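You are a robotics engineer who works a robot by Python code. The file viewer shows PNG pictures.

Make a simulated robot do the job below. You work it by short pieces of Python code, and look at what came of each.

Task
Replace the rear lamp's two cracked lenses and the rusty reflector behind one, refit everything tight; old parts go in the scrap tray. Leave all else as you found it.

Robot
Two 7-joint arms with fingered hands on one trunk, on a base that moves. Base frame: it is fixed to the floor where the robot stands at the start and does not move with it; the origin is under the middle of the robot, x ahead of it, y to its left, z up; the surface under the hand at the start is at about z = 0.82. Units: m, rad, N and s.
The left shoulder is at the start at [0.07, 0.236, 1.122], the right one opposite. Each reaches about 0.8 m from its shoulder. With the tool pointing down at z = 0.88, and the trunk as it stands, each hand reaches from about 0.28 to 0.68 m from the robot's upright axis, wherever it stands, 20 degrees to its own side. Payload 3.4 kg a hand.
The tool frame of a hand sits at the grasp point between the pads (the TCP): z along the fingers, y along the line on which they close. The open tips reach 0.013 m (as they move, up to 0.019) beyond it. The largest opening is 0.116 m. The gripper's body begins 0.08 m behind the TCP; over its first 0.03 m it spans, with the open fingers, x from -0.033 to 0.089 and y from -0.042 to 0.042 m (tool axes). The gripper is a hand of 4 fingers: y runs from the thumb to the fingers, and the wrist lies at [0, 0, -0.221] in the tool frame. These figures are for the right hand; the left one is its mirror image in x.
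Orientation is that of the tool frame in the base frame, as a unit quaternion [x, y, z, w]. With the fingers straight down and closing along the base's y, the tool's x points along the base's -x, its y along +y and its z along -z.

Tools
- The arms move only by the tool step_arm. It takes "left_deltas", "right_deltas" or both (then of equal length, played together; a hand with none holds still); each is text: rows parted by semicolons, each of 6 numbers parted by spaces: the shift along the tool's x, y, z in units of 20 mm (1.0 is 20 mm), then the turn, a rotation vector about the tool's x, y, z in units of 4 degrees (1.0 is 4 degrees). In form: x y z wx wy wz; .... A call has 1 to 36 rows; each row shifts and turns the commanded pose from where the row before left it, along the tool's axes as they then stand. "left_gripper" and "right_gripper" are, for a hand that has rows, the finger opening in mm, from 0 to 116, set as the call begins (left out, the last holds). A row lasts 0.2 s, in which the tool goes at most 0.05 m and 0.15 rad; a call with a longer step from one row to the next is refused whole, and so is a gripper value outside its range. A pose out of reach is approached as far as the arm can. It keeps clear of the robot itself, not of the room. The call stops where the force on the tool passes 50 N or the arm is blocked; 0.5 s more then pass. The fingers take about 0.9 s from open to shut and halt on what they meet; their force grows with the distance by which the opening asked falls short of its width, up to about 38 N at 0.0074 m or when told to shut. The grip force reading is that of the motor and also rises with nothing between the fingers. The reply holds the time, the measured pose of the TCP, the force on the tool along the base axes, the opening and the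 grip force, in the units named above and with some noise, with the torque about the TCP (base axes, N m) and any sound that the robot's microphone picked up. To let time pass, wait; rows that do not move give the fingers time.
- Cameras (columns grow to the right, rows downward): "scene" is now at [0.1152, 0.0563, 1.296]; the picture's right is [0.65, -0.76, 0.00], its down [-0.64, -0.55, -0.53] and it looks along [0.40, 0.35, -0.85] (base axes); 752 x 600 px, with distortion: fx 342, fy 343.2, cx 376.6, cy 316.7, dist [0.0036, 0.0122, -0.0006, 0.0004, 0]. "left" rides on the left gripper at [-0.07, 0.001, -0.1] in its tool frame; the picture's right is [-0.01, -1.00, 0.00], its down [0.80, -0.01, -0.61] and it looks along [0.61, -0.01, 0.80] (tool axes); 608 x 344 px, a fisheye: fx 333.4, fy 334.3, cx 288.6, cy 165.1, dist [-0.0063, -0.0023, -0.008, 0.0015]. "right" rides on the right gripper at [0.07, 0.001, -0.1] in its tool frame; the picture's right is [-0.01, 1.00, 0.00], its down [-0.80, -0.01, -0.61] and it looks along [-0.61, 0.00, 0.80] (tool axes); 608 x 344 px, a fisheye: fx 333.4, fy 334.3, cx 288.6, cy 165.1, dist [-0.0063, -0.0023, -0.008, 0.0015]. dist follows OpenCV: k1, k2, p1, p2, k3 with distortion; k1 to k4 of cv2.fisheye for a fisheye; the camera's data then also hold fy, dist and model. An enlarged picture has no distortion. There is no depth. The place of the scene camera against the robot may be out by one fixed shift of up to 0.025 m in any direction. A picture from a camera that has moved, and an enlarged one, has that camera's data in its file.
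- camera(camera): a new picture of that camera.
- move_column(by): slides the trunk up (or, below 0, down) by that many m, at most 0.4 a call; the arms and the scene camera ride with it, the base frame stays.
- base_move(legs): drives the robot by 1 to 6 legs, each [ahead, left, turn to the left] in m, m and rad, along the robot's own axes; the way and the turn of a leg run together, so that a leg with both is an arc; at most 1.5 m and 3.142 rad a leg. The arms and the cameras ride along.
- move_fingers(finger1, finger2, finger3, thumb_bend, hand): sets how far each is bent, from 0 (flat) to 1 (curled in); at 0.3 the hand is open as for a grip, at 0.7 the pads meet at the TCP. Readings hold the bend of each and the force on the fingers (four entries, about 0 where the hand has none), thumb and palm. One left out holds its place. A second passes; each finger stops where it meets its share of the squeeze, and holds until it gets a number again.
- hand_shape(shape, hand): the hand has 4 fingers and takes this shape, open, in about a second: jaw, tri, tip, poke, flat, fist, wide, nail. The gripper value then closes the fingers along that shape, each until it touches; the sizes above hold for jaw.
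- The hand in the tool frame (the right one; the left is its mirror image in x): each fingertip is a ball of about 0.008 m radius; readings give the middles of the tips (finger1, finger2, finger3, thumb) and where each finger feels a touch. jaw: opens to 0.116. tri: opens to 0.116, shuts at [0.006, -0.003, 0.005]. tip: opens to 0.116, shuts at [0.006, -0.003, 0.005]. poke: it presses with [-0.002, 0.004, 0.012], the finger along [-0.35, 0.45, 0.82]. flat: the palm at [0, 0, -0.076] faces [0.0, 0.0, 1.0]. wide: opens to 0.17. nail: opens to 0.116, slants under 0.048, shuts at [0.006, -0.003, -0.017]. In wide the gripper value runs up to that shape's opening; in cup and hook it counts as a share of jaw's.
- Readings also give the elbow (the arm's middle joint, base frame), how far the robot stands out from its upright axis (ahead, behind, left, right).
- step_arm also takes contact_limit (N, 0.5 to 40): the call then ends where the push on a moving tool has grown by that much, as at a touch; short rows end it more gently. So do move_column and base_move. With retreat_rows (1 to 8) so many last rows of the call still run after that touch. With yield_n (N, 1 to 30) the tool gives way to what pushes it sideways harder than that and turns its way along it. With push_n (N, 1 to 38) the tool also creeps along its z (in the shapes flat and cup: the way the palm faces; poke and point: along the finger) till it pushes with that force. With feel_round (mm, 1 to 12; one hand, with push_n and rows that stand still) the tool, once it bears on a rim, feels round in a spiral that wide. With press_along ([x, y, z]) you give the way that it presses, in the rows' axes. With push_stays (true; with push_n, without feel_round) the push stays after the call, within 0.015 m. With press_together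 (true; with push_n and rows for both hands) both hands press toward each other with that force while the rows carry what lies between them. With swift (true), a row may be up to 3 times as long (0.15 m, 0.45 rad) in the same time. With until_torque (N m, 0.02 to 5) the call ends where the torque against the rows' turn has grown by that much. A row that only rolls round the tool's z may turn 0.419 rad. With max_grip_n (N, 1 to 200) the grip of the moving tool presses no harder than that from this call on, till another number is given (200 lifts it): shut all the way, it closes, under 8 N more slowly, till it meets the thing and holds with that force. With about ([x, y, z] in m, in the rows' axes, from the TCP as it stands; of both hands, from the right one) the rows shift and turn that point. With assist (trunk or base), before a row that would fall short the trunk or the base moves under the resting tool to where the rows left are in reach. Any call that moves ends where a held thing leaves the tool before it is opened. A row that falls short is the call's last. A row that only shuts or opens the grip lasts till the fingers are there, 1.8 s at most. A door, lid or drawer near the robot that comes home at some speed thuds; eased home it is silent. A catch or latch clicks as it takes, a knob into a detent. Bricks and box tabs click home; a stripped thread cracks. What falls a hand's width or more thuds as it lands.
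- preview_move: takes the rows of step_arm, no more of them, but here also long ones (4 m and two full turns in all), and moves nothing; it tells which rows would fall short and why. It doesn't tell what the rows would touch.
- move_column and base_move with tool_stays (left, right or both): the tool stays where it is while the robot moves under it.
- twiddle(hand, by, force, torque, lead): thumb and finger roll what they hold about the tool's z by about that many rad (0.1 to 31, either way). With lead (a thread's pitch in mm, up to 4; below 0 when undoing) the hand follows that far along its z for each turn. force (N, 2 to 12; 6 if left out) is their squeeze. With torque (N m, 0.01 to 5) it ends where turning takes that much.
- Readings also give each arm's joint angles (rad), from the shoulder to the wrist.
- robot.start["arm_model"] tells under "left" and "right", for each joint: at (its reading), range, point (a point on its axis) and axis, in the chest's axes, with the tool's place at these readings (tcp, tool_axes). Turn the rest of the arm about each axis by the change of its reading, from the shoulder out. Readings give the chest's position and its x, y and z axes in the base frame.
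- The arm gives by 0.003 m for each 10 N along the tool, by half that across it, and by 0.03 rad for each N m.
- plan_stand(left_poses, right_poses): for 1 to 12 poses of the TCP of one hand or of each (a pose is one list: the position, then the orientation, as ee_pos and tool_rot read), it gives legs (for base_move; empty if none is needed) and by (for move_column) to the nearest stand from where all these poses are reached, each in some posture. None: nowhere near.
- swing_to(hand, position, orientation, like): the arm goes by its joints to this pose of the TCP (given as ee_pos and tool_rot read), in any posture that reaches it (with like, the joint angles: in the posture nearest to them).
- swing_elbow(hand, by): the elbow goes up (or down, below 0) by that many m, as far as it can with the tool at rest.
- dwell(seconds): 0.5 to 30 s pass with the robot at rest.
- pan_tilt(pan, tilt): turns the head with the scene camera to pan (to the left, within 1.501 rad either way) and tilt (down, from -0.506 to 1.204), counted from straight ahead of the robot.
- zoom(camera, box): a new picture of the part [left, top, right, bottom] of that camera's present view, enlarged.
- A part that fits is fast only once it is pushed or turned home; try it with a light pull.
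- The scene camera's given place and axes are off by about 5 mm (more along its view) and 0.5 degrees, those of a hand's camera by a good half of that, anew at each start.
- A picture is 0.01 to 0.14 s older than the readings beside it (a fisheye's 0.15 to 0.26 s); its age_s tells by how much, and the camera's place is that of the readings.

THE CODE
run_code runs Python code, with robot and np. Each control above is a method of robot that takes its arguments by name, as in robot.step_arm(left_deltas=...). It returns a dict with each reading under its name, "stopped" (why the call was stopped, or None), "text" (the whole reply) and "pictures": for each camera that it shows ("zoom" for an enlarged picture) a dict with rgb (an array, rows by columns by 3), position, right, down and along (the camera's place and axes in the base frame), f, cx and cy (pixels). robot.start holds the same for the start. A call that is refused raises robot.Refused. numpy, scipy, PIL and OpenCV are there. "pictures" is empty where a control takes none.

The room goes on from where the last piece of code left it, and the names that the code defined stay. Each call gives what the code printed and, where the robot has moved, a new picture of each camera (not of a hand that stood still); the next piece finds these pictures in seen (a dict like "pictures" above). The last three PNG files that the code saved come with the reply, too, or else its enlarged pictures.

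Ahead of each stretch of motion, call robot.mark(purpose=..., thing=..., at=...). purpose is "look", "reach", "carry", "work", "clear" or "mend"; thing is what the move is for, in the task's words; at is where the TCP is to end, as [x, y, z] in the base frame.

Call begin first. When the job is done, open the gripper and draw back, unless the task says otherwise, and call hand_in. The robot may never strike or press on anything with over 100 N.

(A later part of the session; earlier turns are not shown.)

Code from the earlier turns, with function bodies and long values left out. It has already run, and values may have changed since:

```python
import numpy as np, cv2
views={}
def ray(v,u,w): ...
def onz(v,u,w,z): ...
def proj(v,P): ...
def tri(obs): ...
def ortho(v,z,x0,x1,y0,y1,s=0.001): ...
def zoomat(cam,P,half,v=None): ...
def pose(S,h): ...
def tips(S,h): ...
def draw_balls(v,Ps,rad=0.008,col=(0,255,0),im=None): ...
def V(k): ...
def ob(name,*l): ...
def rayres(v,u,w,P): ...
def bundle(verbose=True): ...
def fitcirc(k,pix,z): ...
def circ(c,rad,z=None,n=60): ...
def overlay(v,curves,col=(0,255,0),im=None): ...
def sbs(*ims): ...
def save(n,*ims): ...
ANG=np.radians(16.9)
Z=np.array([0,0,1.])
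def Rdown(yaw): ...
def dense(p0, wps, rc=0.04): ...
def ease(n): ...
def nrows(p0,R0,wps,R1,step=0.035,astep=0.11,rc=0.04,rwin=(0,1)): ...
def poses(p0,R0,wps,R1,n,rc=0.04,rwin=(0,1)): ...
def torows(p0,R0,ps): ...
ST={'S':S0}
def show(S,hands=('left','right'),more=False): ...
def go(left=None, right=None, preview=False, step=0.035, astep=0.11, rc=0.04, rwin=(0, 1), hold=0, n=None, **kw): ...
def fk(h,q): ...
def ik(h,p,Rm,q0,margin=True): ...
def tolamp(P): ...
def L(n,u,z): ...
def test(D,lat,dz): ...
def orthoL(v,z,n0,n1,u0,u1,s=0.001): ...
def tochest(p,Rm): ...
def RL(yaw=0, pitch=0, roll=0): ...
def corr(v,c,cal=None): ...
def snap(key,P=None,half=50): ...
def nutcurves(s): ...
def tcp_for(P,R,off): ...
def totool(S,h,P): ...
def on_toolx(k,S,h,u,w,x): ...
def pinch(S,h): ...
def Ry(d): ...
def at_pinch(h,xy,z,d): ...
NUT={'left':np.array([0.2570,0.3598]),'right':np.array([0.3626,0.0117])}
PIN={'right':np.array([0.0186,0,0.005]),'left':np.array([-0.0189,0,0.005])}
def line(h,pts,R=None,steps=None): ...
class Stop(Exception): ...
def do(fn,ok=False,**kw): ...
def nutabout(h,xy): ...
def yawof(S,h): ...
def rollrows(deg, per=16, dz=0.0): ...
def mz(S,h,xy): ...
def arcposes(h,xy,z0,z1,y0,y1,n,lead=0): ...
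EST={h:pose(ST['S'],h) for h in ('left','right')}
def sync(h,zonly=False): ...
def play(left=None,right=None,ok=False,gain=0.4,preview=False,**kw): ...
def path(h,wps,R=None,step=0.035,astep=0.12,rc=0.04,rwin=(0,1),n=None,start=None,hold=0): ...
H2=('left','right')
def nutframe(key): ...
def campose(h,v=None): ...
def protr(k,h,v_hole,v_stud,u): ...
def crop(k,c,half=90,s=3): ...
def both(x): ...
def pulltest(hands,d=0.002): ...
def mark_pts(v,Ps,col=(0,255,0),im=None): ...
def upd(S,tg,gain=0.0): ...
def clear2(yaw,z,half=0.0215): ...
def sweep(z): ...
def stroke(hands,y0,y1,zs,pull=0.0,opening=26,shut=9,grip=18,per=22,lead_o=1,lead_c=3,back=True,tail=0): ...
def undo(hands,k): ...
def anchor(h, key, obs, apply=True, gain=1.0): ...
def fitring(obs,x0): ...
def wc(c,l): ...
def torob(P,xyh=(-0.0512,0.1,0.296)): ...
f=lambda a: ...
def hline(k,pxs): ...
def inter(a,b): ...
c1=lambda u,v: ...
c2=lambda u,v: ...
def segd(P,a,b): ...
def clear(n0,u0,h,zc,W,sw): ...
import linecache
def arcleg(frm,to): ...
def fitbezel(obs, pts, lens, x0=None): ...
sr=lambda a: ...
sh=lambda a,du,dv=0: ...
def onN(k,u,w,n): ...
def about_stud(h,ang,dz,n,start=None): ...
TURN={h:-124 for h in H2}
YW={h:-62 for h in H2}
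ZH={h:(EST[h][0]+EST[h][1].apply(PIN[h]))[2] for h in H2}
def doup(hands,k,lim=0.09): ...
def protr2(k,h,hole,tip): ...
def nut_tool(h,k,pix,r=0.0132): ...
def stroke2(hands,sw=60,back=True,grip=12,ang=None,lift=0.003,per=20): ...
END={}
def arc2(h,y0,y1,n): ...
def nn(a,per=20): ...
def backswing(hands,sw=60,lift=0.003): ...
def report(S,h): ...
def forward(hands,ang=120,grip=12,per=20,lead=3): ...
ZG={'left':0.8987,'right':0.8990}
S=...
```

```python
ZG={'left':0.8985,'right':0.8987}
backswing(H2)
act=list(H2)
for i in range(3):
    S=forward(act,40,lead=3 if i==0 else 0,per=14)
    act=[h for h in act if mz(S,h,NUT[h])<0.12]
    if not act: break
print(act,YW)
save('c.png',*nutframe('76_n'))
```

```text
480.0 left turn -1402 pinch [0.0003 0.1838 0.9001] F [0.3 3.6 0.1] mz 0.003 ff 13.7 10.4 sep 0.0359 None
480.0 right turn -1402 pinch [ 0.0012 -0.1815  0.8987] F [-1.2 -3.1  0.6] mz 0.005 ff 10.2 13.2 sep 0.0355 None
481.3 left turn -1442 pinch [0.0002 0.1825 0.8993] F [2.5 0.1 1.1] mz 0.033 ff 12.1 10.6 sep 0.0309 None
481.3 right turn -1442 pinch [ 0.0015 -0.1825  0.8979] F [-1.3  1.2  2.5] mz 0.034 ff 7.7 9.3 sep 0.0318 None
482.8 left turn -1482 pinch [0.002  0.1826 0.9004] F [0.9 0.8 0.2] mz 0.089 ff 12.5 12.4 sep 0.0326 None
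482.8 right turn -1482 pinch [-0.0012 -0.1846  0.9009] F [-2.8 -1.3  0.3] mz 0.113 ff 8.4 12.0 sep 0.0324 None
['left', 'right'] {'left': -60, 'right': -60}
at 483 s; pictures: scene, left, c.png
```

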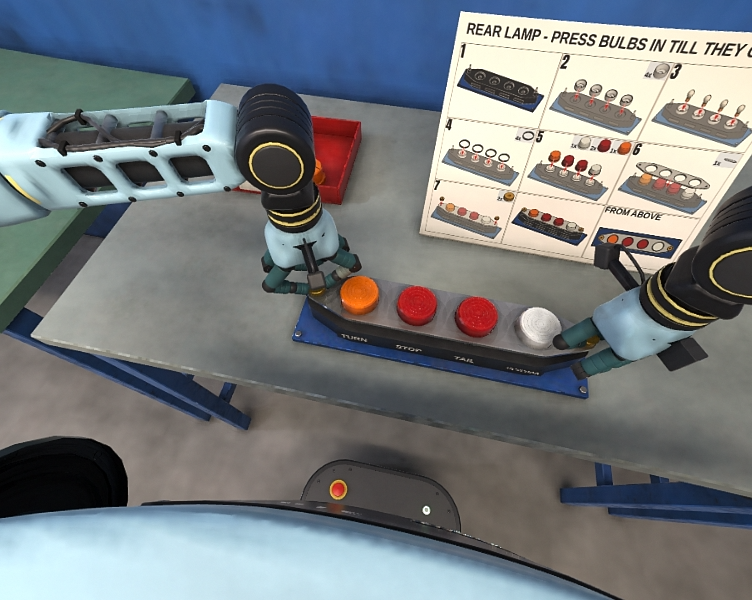

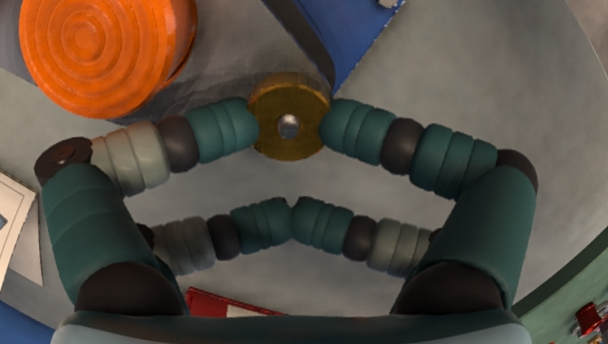

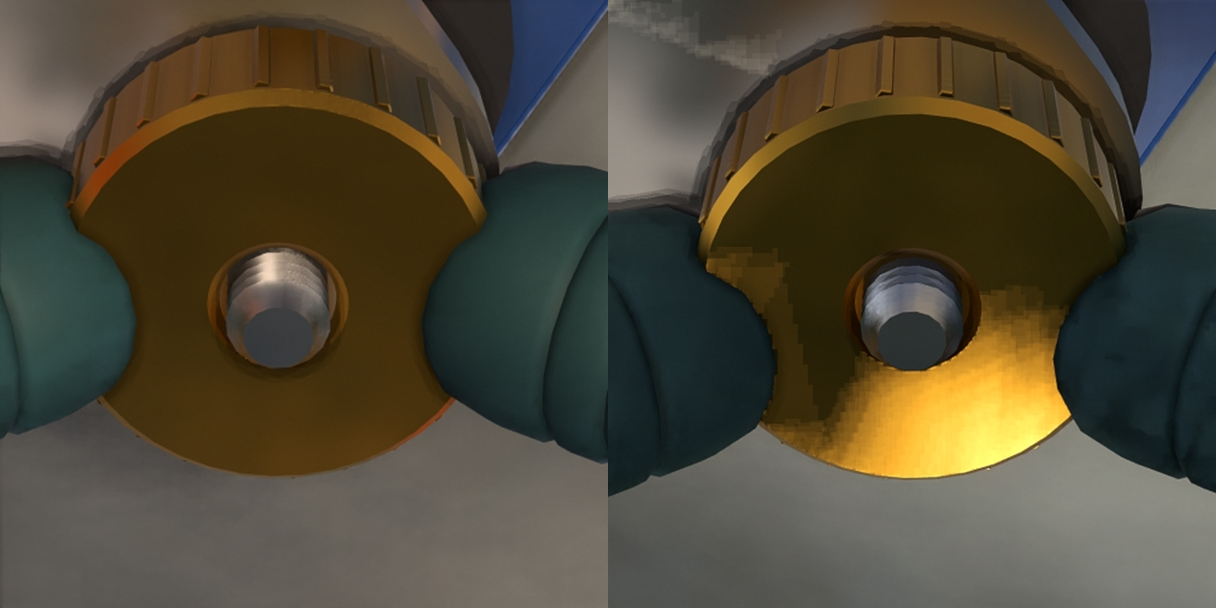

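```python
print('now',protr2('l76_n','left',(278,303),(281,338)),protr2('r76_n','right',(304,311),(302,341)))
print('prev',protr2('l75_n','left',(300,298),(300,327)),protr2('r75_n','right',(303,314),(304,343)))
save('a.png',views['l4_nut']['rgb'],views['r4_nut']['rgb'])
save('b.png',views['l5_nut']['rgb'],views['r5_nut']['rgb'])
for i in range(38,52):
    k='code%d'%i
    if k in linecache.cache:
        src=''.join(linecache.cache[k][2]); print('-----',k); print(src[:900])
```

```text
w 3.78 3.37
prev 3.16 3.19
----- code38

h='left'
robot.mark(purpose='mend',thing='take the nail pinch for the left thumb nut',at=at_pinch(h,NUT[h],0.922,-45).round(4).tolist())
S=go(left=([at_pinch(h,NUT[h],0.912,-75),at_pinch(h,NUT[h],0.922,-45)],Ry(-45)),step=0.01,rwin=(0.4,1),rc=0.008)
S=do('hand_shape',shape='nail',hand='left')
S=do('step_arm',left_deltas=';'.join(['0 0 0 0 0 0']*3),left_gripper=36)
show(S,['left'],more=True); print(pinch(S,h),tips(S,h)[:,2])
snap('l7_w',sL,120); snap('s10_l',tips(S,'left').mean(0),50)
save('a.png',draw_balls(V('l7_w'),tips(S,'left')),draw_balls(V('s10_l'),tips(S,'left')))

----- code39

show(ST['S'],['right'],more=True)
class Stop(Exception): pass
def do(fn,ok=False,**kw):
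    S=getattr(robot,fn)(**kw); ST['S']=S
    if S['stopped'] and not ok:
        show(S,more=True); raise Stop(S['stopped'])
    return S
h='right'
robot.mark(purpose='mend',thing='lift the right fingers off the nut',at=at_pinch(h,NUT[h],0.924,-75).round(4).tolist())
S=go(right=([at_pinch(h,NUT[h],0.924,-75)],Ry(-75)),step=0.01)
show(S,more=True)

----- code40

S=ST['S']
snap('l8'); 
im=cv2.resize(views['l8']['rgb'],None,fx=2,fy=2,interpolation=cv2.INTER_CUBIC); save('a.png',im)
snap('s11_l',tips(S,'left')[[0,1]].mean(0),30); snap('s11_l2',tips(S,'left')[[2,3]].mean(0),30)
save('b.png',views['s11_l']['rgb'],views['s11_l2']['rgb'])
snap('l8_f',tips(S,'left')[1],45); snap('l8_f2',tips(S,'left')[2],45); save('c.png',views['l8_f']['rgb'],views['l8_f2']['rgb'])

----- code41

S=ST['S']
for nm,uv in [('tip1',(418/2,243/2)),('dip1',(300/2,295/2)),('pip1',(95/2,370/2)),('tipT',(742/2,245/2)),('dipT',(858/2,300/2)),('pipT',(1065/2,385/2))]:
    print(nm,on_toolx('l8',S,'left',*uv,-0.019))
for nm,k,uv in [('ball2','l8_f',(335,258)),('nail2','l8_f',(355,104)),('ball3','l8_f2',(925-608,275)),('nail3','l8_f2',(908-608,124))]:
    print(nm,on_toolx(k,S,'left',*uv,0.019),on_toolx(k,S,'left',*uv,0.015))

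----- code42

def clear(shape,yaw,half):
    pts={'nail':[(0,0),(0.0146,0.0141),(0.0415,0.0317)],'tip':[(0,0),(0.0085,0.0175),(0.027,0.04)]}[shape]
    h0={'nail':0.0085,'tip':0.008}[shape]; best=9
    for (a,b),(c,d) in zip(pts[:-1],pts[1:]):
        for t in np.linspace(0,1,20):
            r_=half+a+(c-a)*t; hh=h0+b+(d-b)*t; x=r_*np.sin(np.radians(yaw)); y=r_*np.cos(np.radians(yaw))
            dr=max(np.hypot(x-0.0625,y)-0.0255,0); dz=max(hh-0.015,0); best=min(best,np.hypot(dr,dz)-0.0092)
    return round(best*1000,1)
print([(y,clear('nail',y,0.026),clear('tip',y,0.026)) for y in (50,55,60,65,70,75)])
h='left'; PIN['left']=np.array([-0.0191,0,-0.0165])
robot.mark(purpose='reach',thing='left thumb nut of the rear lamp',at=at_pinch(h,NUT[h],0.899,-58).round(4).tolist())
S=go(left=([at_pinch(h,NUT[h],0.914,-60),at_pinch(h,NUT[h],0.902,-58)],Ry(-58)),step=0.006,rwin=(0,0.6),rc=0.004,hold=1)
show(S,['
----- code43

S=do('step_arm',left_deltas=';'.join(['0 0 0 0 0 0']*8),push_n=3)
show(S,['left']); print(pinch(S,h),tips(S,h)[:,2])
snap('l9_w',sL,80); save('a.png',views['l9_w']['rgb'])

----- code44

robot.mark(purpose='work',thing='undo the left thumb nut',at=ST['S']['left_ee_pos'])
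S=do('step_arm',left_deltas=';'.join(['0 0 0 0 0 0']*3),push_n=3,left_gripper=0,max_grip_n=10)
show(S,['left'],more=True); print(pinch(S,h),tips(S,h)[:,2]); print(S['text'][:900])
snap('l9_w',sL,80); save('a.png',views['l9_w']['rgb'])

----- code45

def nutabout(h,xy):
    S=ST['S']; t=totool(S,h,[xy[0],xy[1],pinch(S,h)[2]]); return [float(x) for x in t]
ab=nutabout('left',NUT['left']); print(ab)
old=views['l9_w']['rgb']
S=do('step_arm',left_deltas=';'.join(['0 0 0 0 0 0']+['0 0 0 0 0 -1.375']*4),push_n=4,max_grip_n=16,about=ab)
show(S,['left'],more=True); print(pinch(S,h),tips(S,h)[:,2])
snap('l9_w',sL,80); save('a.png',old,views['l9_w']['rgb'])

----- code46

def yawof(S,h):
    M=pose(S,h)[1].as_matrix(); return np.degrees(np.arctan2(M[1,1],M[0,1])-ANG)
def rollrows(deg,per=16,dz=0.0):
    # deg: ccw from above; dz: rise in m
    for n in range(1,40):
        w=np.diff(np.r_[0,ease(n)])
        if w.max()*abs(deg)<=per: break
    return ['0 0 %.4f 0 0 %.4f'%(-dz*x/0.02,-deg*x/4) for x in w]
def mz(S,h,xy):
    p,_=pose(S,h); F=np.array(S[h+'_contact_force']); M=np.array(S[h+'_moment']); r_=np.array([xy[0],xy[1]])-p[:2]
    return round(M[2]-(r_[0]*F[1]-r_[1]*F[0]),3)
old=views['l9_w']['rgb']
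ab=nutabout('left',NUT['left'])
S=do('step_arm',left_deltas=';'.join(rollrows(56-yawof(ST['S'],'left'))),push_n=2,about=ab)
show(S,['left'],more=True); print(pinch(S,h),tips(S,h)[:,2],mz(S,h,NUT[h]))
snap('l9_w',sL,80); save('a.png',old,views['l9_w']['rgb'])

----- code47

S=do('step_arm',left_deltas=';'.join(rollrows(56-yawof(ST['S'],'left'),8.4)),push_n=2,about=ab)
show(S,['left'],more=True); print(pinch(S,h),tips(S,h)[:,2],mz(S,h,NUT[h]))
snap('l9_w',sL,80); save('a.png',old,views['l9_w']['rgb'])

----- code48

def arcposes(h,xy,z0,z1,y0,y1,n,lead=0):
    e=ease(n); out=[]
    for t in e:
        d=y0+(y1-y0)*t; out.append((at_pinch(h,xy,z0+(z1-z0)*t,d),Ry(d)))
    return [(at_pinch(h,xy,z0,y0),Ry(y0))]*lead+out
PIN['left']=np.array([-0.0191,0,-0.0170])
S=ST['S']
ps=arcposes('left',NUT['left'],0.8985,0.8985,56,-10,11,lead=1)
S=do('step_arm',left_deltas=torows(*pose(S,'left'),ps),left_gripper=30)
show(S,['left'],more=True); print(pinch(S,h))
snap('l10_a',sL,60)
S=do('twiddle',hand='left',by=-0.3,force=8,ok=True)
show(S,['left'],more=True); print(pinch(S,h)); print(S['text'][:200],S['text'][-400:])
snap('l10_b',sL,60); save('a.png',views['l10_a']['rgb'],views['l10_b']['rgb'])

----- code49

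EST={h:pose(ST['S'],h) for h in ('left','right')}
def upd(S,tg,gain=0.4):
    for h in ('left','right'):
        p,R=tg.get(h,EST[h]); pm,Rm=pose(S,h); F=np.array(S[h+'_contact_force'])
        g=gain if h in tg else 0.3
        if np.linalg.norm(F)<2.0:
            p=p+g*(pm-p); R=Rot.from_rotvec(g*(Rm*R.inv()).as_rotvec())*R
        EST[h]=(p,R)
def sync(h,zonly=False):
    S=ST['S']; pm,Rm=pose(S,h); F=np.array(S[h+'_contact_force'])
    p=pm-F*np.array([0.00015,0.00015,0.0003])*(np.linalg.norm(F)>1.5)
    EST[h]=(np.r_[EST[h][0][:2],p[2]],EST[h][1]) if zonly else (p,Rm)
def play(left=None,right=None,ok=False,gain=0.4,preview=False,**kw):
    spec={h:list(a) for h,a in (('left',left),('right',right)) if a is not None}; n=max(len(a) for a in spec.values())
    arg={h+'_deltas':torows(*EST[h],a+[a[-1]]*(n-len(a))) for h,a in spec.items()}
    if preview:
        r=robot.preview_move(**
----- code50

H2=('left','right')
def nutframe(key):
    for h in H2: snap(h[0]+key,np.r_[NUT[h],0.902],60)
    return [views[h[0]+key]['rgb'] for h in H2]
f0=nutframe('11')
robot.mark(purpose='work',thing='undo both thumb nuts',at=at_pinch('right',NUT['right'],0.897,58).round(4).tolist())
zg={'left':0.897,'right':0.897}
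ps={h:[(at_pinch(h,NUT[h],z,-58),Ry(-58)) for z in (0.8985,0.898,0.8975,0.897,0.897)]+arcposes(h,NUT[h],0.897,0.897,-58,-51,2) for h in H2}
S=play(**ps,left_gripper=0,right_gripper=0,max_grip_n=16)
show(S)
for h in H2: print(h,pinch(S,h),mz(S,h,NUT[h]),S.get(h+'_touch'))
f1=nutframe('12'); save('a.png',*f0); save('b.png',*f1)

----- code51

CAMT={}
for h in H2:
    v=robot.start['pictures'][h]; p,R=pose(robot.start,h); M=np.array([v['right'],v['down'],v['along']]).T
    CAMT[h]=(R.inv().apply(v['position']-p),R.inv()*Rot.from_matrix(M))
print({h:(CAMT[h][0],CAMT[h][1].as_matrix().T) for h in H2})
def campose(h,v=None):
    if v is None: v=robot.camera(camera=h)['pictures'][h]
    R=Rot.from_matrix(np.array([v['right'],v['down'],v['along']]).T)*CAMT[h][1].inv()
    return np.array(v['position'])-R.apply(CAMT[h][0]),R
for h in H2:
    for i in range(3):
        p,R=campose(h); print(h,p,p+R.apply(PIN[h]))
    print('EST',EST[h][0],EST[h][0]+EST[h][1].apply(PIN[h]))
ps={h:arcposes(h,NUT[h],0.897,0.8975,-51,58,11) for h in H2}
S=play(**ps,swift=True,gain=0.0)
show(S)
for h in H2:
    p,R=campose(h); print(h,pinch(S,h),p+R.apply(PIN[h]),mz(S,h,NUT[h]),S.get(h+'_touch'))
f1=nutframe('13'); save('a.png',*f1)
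at 483 s; pictures: a.png, b.png
```

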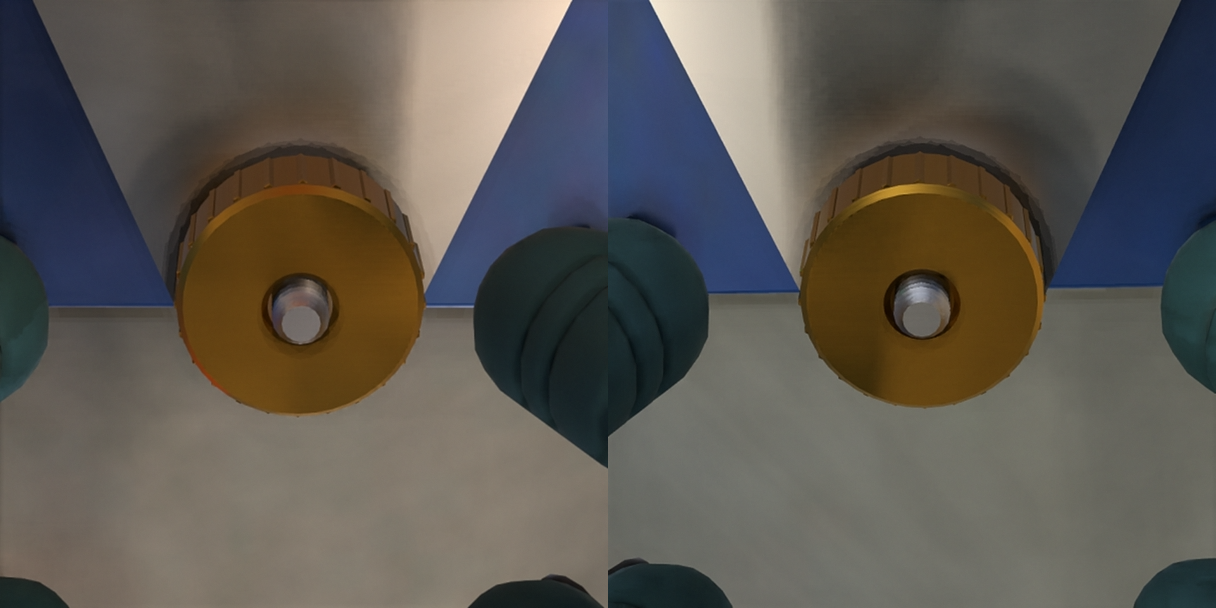

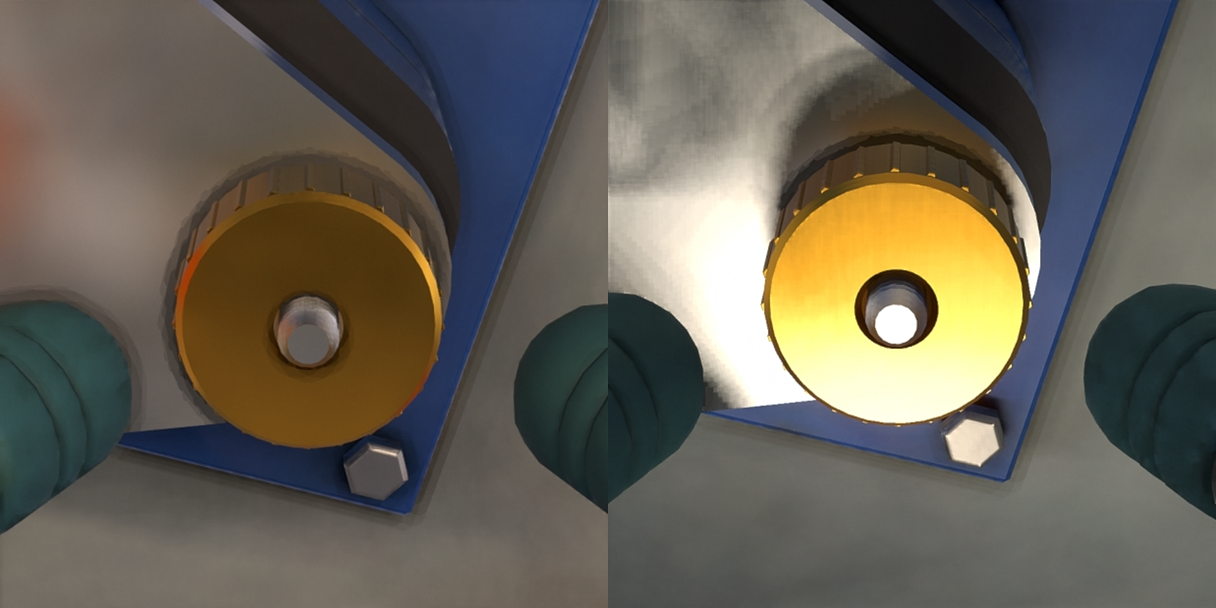

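```python
robot.mark(purpose='work',thing='tighten both thumb nuts',at=at_pinch('right',NUT['right'],0.898,20).round(4).tolist())
backswing(H2,sw=48)
S=play(**{h:[EST[h]]*6 for h in H2},push_n=2.5,gain=0); show(S)
for h in H2: print(h,'pinch',tolamp(pinch(S,h)))
f0=nutframe('77_n')
save('c.png',*f0)
for h in H2: snap(h[0]+'77_raw')
save('b.png',views['l77_raw']['rgb'],views['r77_raw']['rgb'])
```

```text
t 487.5 stopped: None
left p [0.2366 0.3664 0.8805] yaw 65.2 z [-0.007 -0.003] F [-1.0, 0.0, 1.3] M [-0.04, -0.05, -0.02] w 0.0298 g 0.1 ff [0.1, 0.1, 0.1, 0.1, 0.5, 0.1]
right p [0.3795 0.0027 0.8791] yaw 64.8 z [-0.003  0.005] F [0.9, 0.5, 3.1] M [0.07, 0.06, -0.05] w 0.0295 g 0.1 ff [1.0, 0.0, 0.1, 0.0, 0.1, 0.0]
  * left_mean force [-0.09, -0.25, 0.3]
  * left_touch [None, None, None, [-0.0187, -0.0208, -0.0093]]
  * right_mean force [0.36, 0.26, 0.92]
  * right_touch [[0.019, 0.0209, -0.0093], None, None, None]
  * left joints allow a turn about the tool's z of [5.061, -0.873]
  * right joints allow a turn about the tool's z of [2.793, -3.142]
  * stops so far 3, the hardest at 65 N
left pinch [-0.0022  0.1822  0.8986]
right pinch [ 0.0005 -0.1824  0.8968]
at 488 s; pictures: scene, right, left, c.png, b.png
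```

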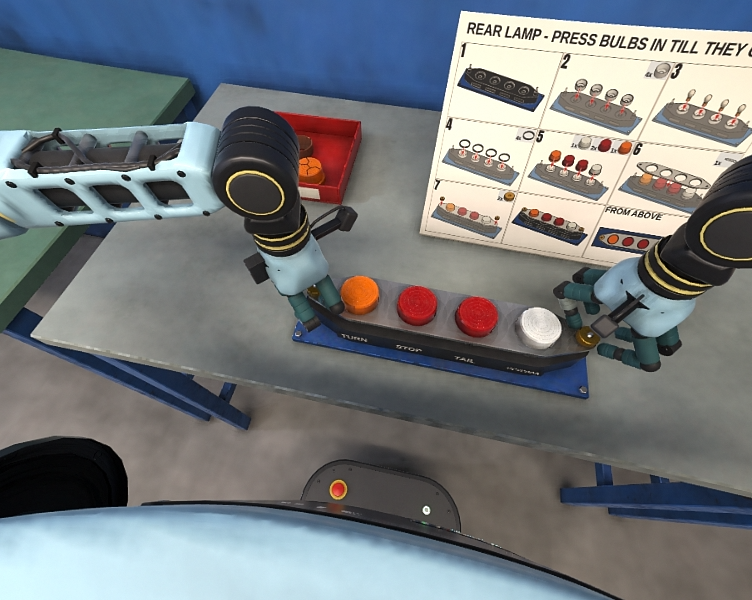

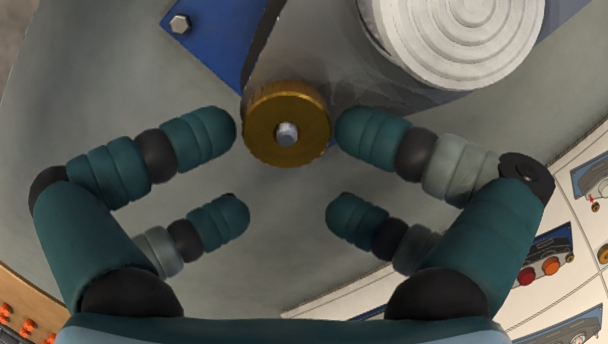

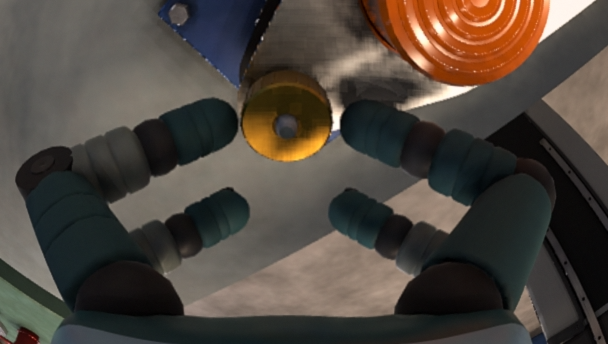

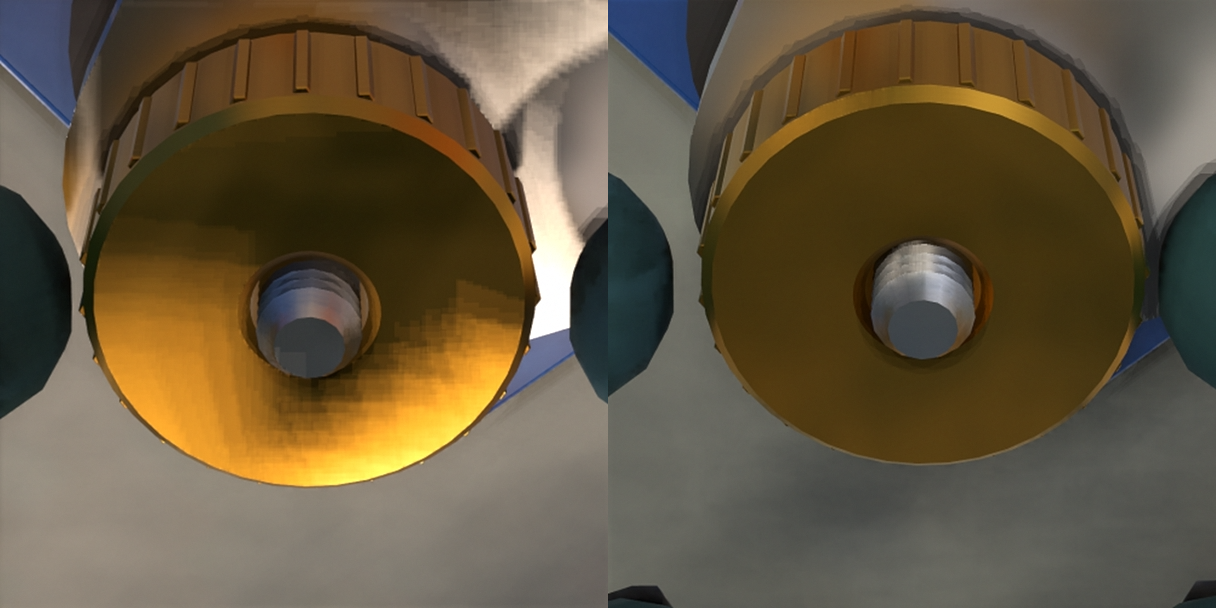

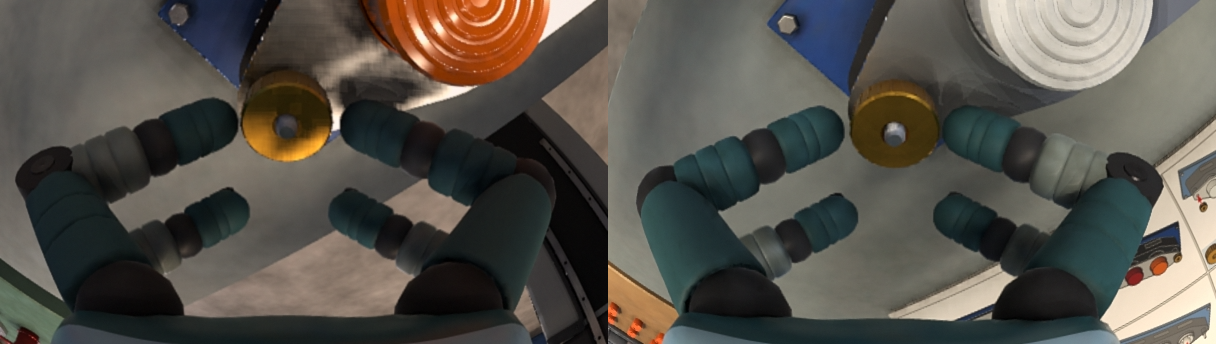

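```python
for h in H2: ZG[h]=(EST[h][0]+EST[h][1].apply(PIN[h]))[2]
print(ZG)
S=forward(H2,12,grip=15,per=5,lead=4)
f1=nutframe('78_n'); save('c.png',*f1)
for h in H2: print(h,S.get(h+'_touch'),S[h+'_moment'])
```

```text
{'left': np.float64(0.89711), 'right': np.float64(0.89517)}
490.0 left turn -1494 pinch [-0.0004  0.183   0.8984] F [ 2.4 -4.8 13.4] mz 0.126 ff 4.7 4.9 sep 0.0301 None
490.0 right turn -1494 pinch [ 0.0024 -0.1824  0.8979] F [-4.6  1.2 11.8] mz 0.155 ff 6.0 6.2 sep 0.0299 None
left [[-0.0187, 0.0133, -0.0168], None, None, [-0.0191, -0.0117, -0.0172]] [-0.12, -0.25, 0.07]
right [[0.0193, 0.0128, -0.0163], None, None, [0.0195, -0.0106, -0.0186]] [0.08, 0.16, 0.19]
at 490 s; pictures: scene, right, left, c.png
```

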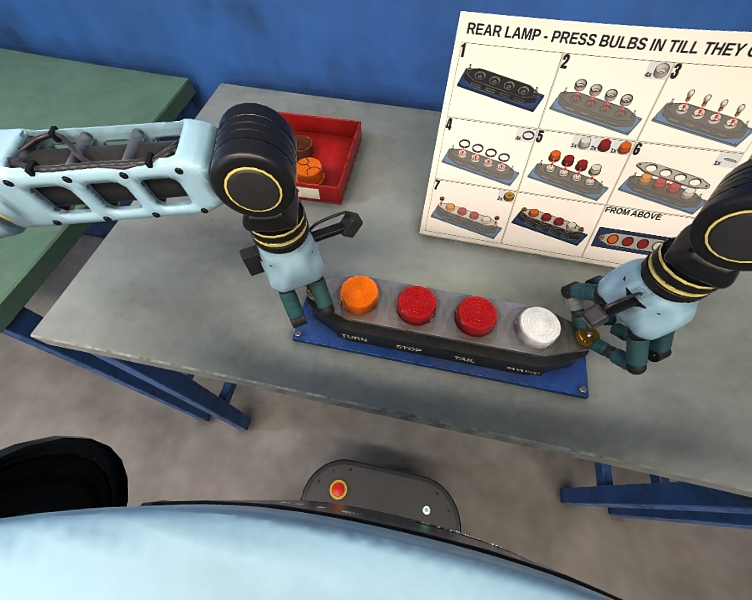

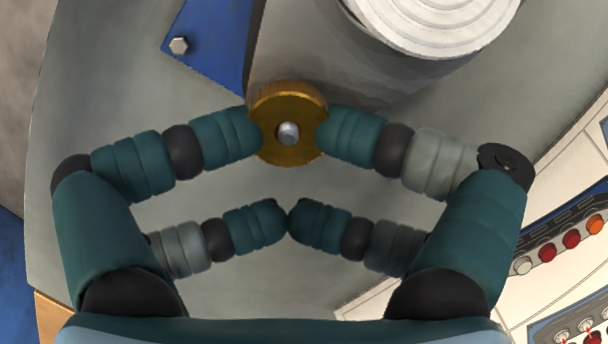

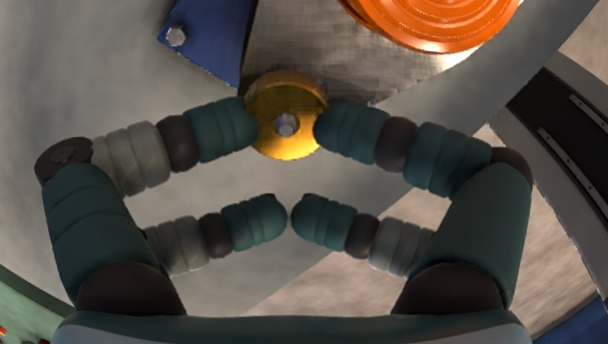

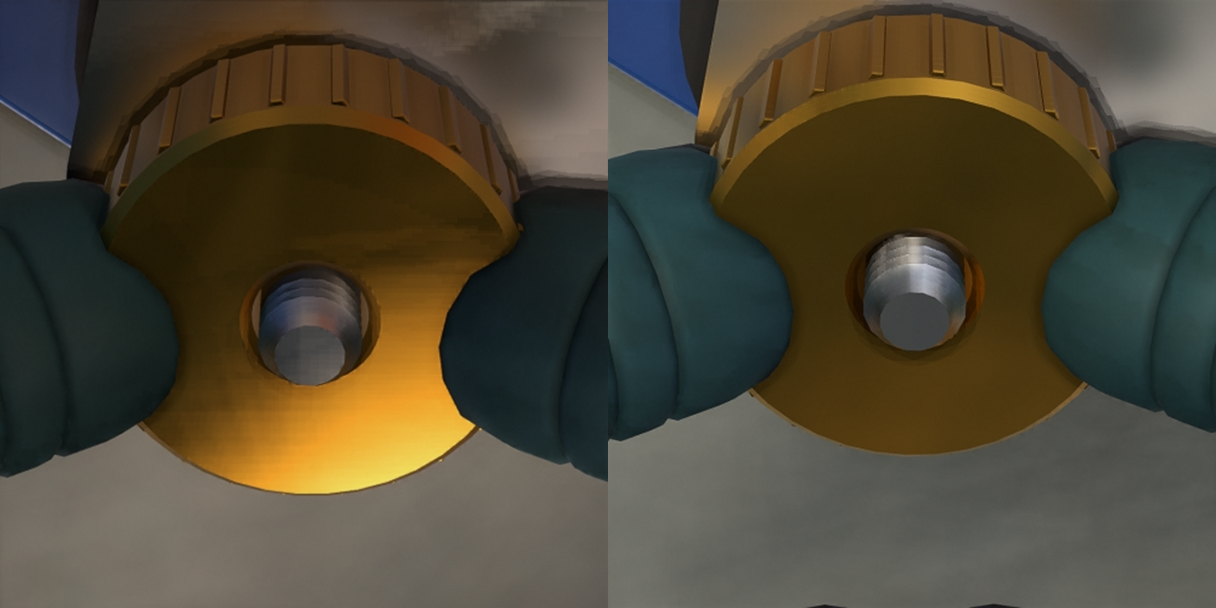

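```python
def knurl(h,k,ridge,ctr):
    p,R=campose(h,views[k]); z=0.899
    a=onz(V(k),*ridge,z-0.001); c=onz(V(k),*ctr,z); d=a-c
    return round(np.degrees(np.arctan2(d[1],d[0]))%15,1), round(np.degrees(np.arctan2(R.as_matrix()[1,1],R.as_matrix()[0,1])-ANG),1)
print('L',knurl('left','l77_n',(303,90),(310,313)),knurl('left','l78_n',(278,102),(310,322)))
print('R',knurl('right','r77_n',(298,80),(315,297)),knurl('right','r78_n',(270,74),(307,288)))
S=forward(H2,10,grip=15,per=5,lead=0)
f1=nutframe('79_n'); save('c.png',*f1)
for h in H2: print(h,S.get(h+'_touch'),S[h+'_moment'])
```

```text
L (np.float64(7.2), np.float64(48.4)) (np.float64(1.1), np.float64(36.4))
R (np.float64(7.9), np.float64(47.9)) (np.float64(1.2), np.float64(36.2))
491.0 left turn -1504 pinch [-0.0011  0.1846  0.8996] F [ 1.1 -5.8 18.3] mz 0.202 ff 5.4 5.3 sep 0.0305 None
491.0 right turn -1504 pinch [ 0.0022 -0.1819  0.8981] F [-5.2  1.9 14.1] mz 0.051 ff 6.6 6.3 sep 0.0288 None
left [[-0.0191, 0.0126, -0.0167], None, None, [-0.0192, -0.0115, -0.0165]] [-0.34, -0.3, 0.13]
right [[0.0188, 0.0129, -0.017], None, None, [0.0195, -0.0107, -0.0185]] [0.01, 0.1, 0.1]
at 491 s; pictures: scene, right, left, c.png
```

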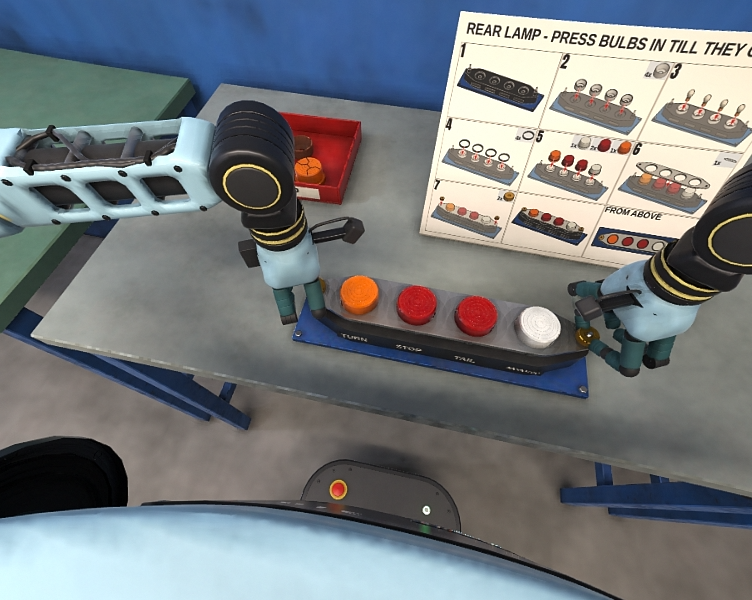

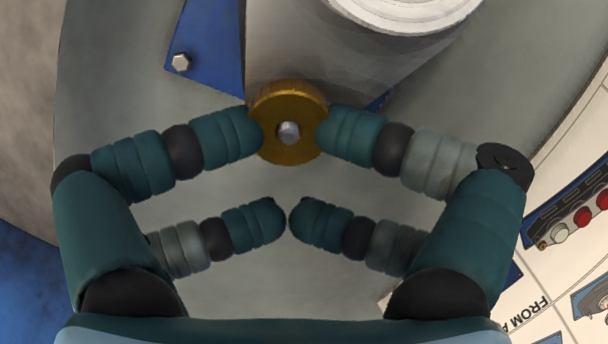

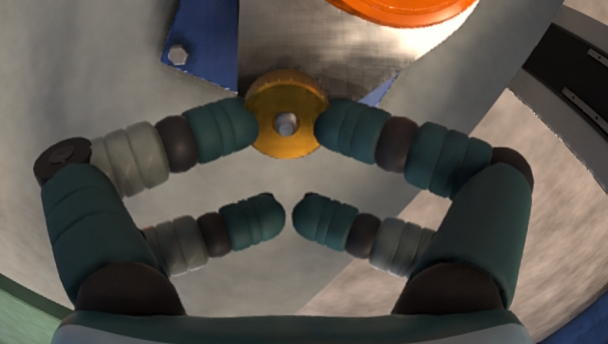

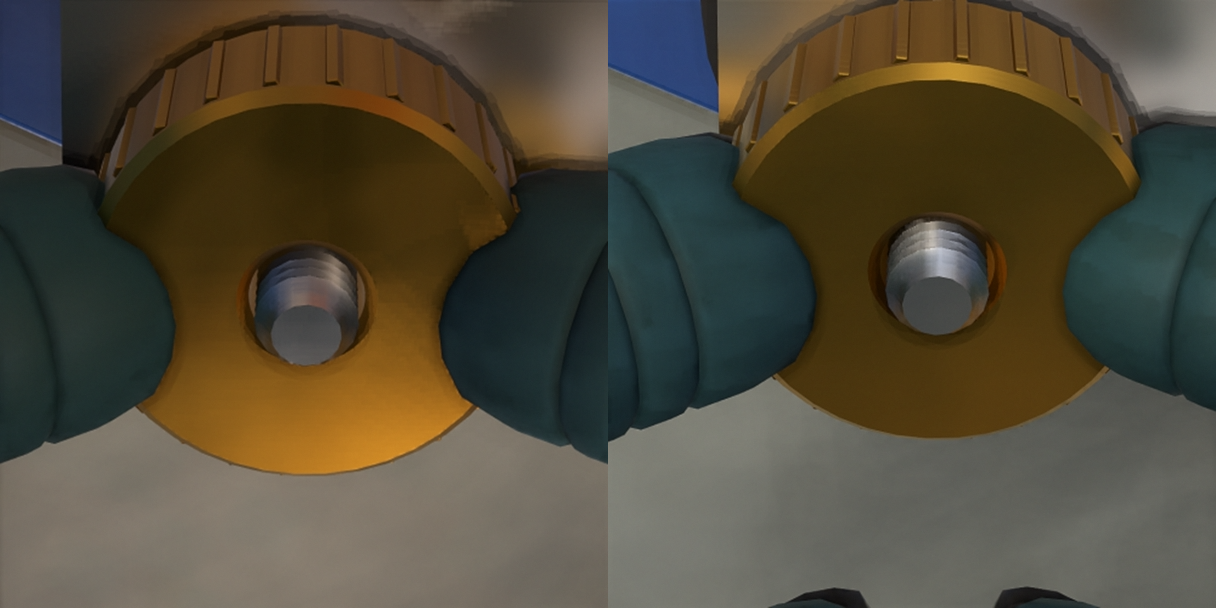

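```python
def meanmz(hands=H2,n=3):
    out={h:[] for h in hands}
    for i in range(n):
        S=do('dwell',seconds=0.5)
        for h in hands: out[h].append(mz(S,h,NUT[h]))
    print({h:(round(float(np.mean(out[h])),3),[float(x) for x in out[h]]) for h in hands}); return S
S=meanmz()
show(S,more=True)
print([k for k in S if 'right' in k])
print(S['text'][:1500])
save('a.png',snap('s79_l',np.r_[NUT['left'],0.895],30)['rgb'],snap('s79_r',np.r_[NUT['right'],0.895],30)['rgb'])
```

```text
{'left': (0.015, [0.01, 0.017, 0.018]), 'right': (0.001, [-0.028, 0.015, 0.016])}
t 492.7 stopped: None
left p [0.241  0.3743 0.882 ] yaw 43.1 z [0. 0.] F [0.1, -1.9, 2.7] M [-0.04, -0.08, -0.01] w 0.01 g 5.3 ff [0.1, 0.0, 0.0, 0.0, 0.1, 0.0]
  tips [[-0.0196, 0.0157, -0.0168], [0.0185, 0.0083, -0.0199], [0.0196, -0.008, -0.0204], [-0.0189, -0.0128, -0.0175]] q [1.398, 0.981, -1.463, 2.253, 1.473, -1.6, 1.712] elbow [0.0425, 0.604, 1.0951]
right p [ 0.3761 -0.004   0.8801] yaw 43.2 z [-0.003  0.003] F [0.9, 1.6, 2.3] M [-0.01, 0.0, -0.02] w 0.0103 g 9.0 ff [0.0, 0.0, 0.0, 0.0, 0.0, 0.0]
  tips [[0.0185, 0.015, -0.0167], [-0.0195, 0.0078, -0.0207], [-0.0185, -0.0072, -0.0216], [0.0191, -0.0129, -0.0184]] q [1.171, 1.171, -1.213, 2.224, 1.445, -1.653, 0.572] elbow [0.2771, -0.2905, 1.0813]
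  * left_mean force [1.51, -4.11, 7.0]
  * right_mean force [-1.68, 1.36, 5.99]
  * stops so far 3, the hardest at 65 N
['right_ee_pos', 'right_tool_rot', 'right_contact_force', 'right_mean force', 'right_moment', 'right_width', 'right_gripper_force', 'right_shape', 'right_bend', 'right_finger forces', 'right_fingertips', 'right_joint angles', 'right_elbow']
t: 492.7
left_ee_pos: [0.241, 0.3743, 0.882]
left_tool_rot: [0.398, 0.917, 0.0, 0.0]
left_contact_force: [0.1, -1.9, 2.7]
left_mean force: [1.51, -4.11, 7.0]
left_moment: [-0.04, -0.08, -0.01]
left_width: 0.01
left_gripper_force: 5.3
left_shape: nail
left_bend: [0.7, 0.76, 0.76, 0.48]
left_finger forces: [0.1, 0.0, 0.0, 0.0, 0.1, 0.0]
left_fingertips: [[-0.0196, 0.0157, -0.0168], [0.0185, 0.0083, -0.0199], [0.0196, -0.008, -0.0204], [-0.0189, -0.0128, -0.0175]]
left_joint angles: [1.398, 0.981, -1.463, 2.253, 1.473, -1.6, 1.712]
left_elbow: [0.0425, 0.604, 1.0951]
right_ee_pos: [0.3761, -0.004, 0.8801]
right_tool_rot: [0.397, 0.918, 0.001, -0.002]
right_contact_force: [0.9, 1.6, 2.3]
right_mean force: [-1.68, 1.36, 5.99]
right_moment: [-0.01, 0.0, -0.02]
right_width: 0.0103
right_gripper_force: 9.0
right_shape: nail
right_bend: [0.71, 0.76, 0.76, 0.48]
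right_finger forces: [0.0, 0.0, 0.0, 0.0, 0.0, 0.0]
right_fingertips: [[0.0185, 0.015, -0.0167], [-0.0195, 0.0078, -0.0207], [-0.0185, -0.0072, -0.0216], [0.0191, -0.0129, -0.0184]]
right_joint angles: [1.171, 1.171, -1.213, 2.224, 1.445, -1.653, 0.572]
right_elbow: [0.2771, -0.2905, 1.0813]
trunk travel left (down, up): [-0.629, 0.311]
robot x, y, heading: [-0.0542, 0.1027, 0.31]
stands out: [0.449, 0.263, 0.51, 0.546]
chest position: [-0.0531, 0.106, 1.1224]
chest axes: [[0.9535, 0.3014, 0.0001], [-0.3014, 0.9535, 0.0004], [0.0, -0.0004, 1.0]]
head pan, tilt: [0.202, 1.08]
stops so far: 3, the hardest at 65 N
at 493 s; pictures: scene, a.png
```

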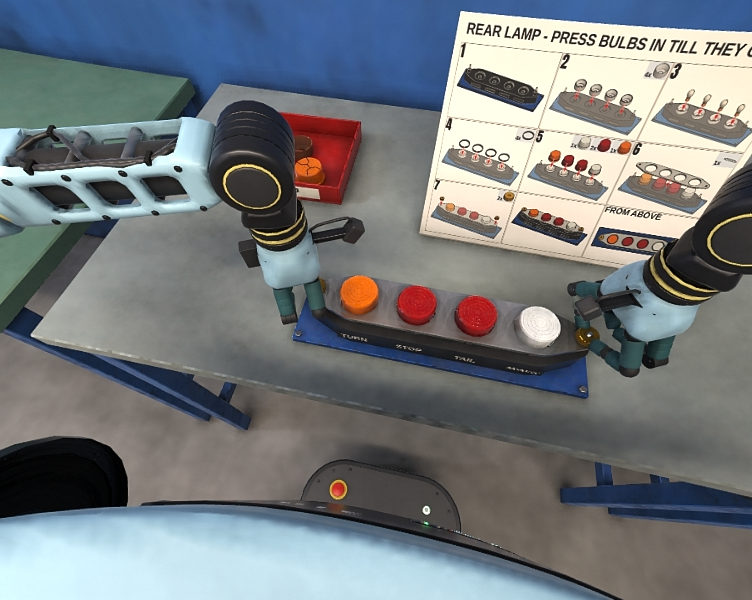

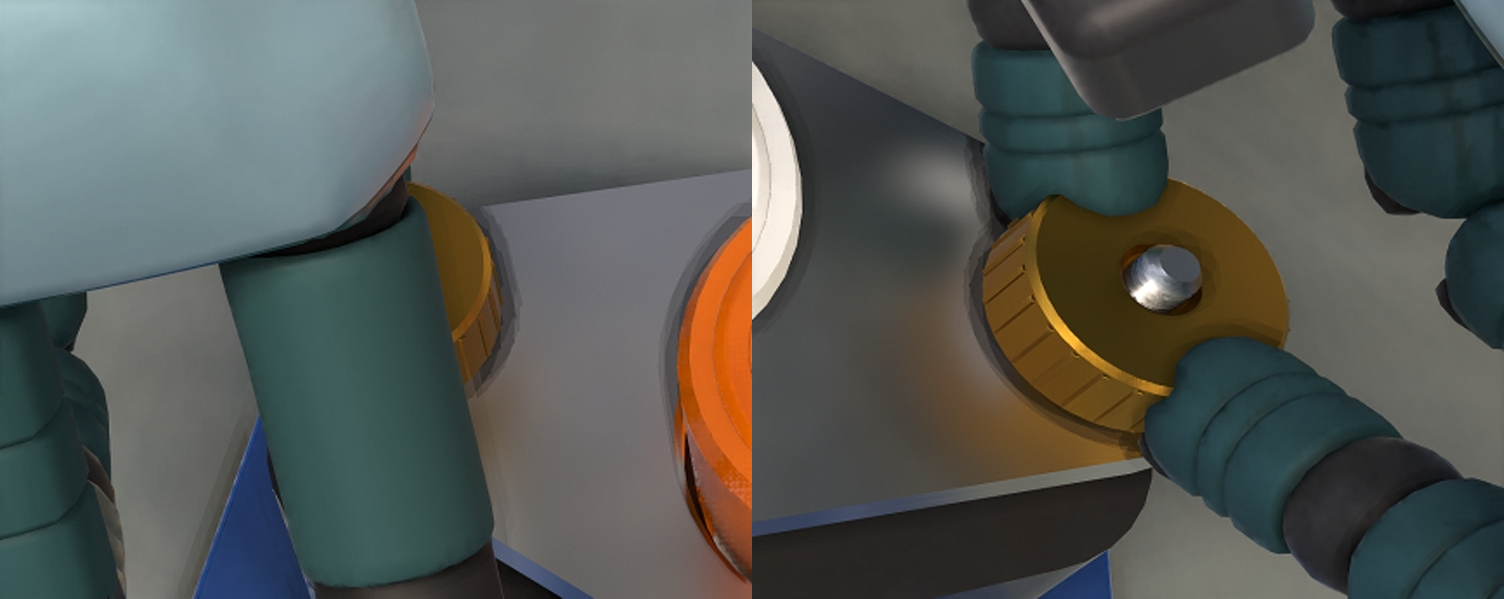

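```python
ZG={'left':ZG['left']+0.0013,'right':ZG['right']+0.0023}
ps={h:[arc2(h,YW[h],YW[h],2)[0]]*3 for h in H2}
S=play(**ps,left_gripper=29,right_gripper=29,gain=0); show(S)
for h in H2: print(h,tolamp(pinch(S,h)),tolamp(campose(h)[0]+campose(h)[1].apply(PIN[h])))
BOX={'left':[228,60,348,180],'right':[226,68,346,188]}
def nf(key):
    out=[]
    for h in H2:
        v=robot.zoom(camera=h,box=BOX[h])['pictures']['zoom']; v['hd']=ST['S']['robot x, y, heading'][2]; views[h[0]+key]=v; out.append(v['rgb'])
    return out
save('a.png',*nf('80_n'))
S=forward(H2,10,grip=12,per=5,lead=3)
save('b.png',*nf('81_n'))
```

```text
t 493.9 stopped: None
left p [0.2423 0.3752 0.8813] yaw 43.1 z [-0.002  0.001] F [-0.2, 0.5, -0.7] M [-0.01, -0.02, 0.01] w 0.0296 g 0.0 ff [0.0, 0.0, 0.0, 0.1, 0.1, 0.0]
right p [ 0.3766 -0.0031  0.8804] yaw 43.2 z [-0.004  0.002] F [0.1, -0.7, 0.2] M [0.0, 0.01, 0.02] w 0.0295 g 0.0 ff [0.0, 0.0, 0.0, 0.0, 0.1, 0.1]
  * left_mean force [0.11, -0.59, 1.31]
  * right_mean force [-0.16, 0.33, 0.51]
  * left joints allow a turn about the tool's z of [4.712, -1.222]
  * right joints allow a turn about the tool's z of [2.443, -3.491]
  * stops so far 3, the hardest at 65 N
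left [0.0005 0.1842 0.8988] [-0.0002  0.1819  0.8985]
right [ 0.0015 -0.183   0.8978] [ 0.0007 -0.1809  0.8984]
495.8 left turn -1514 pinch [-0.0006  0.183   0.8986] F [-0.4  0.2  0. ] mz 0.044 ff 8.4 8.0 sep 0.0287 None
495.8 right turn -1514 pinch [ 0.0012 -0.182   0.8991] F [ 1.3 -0.8  0.2] mz 0.031 ff 8.9 9.1 sep 0.0282 None
at 496 s; pictures: scene, right, left, a.png, b.png
```

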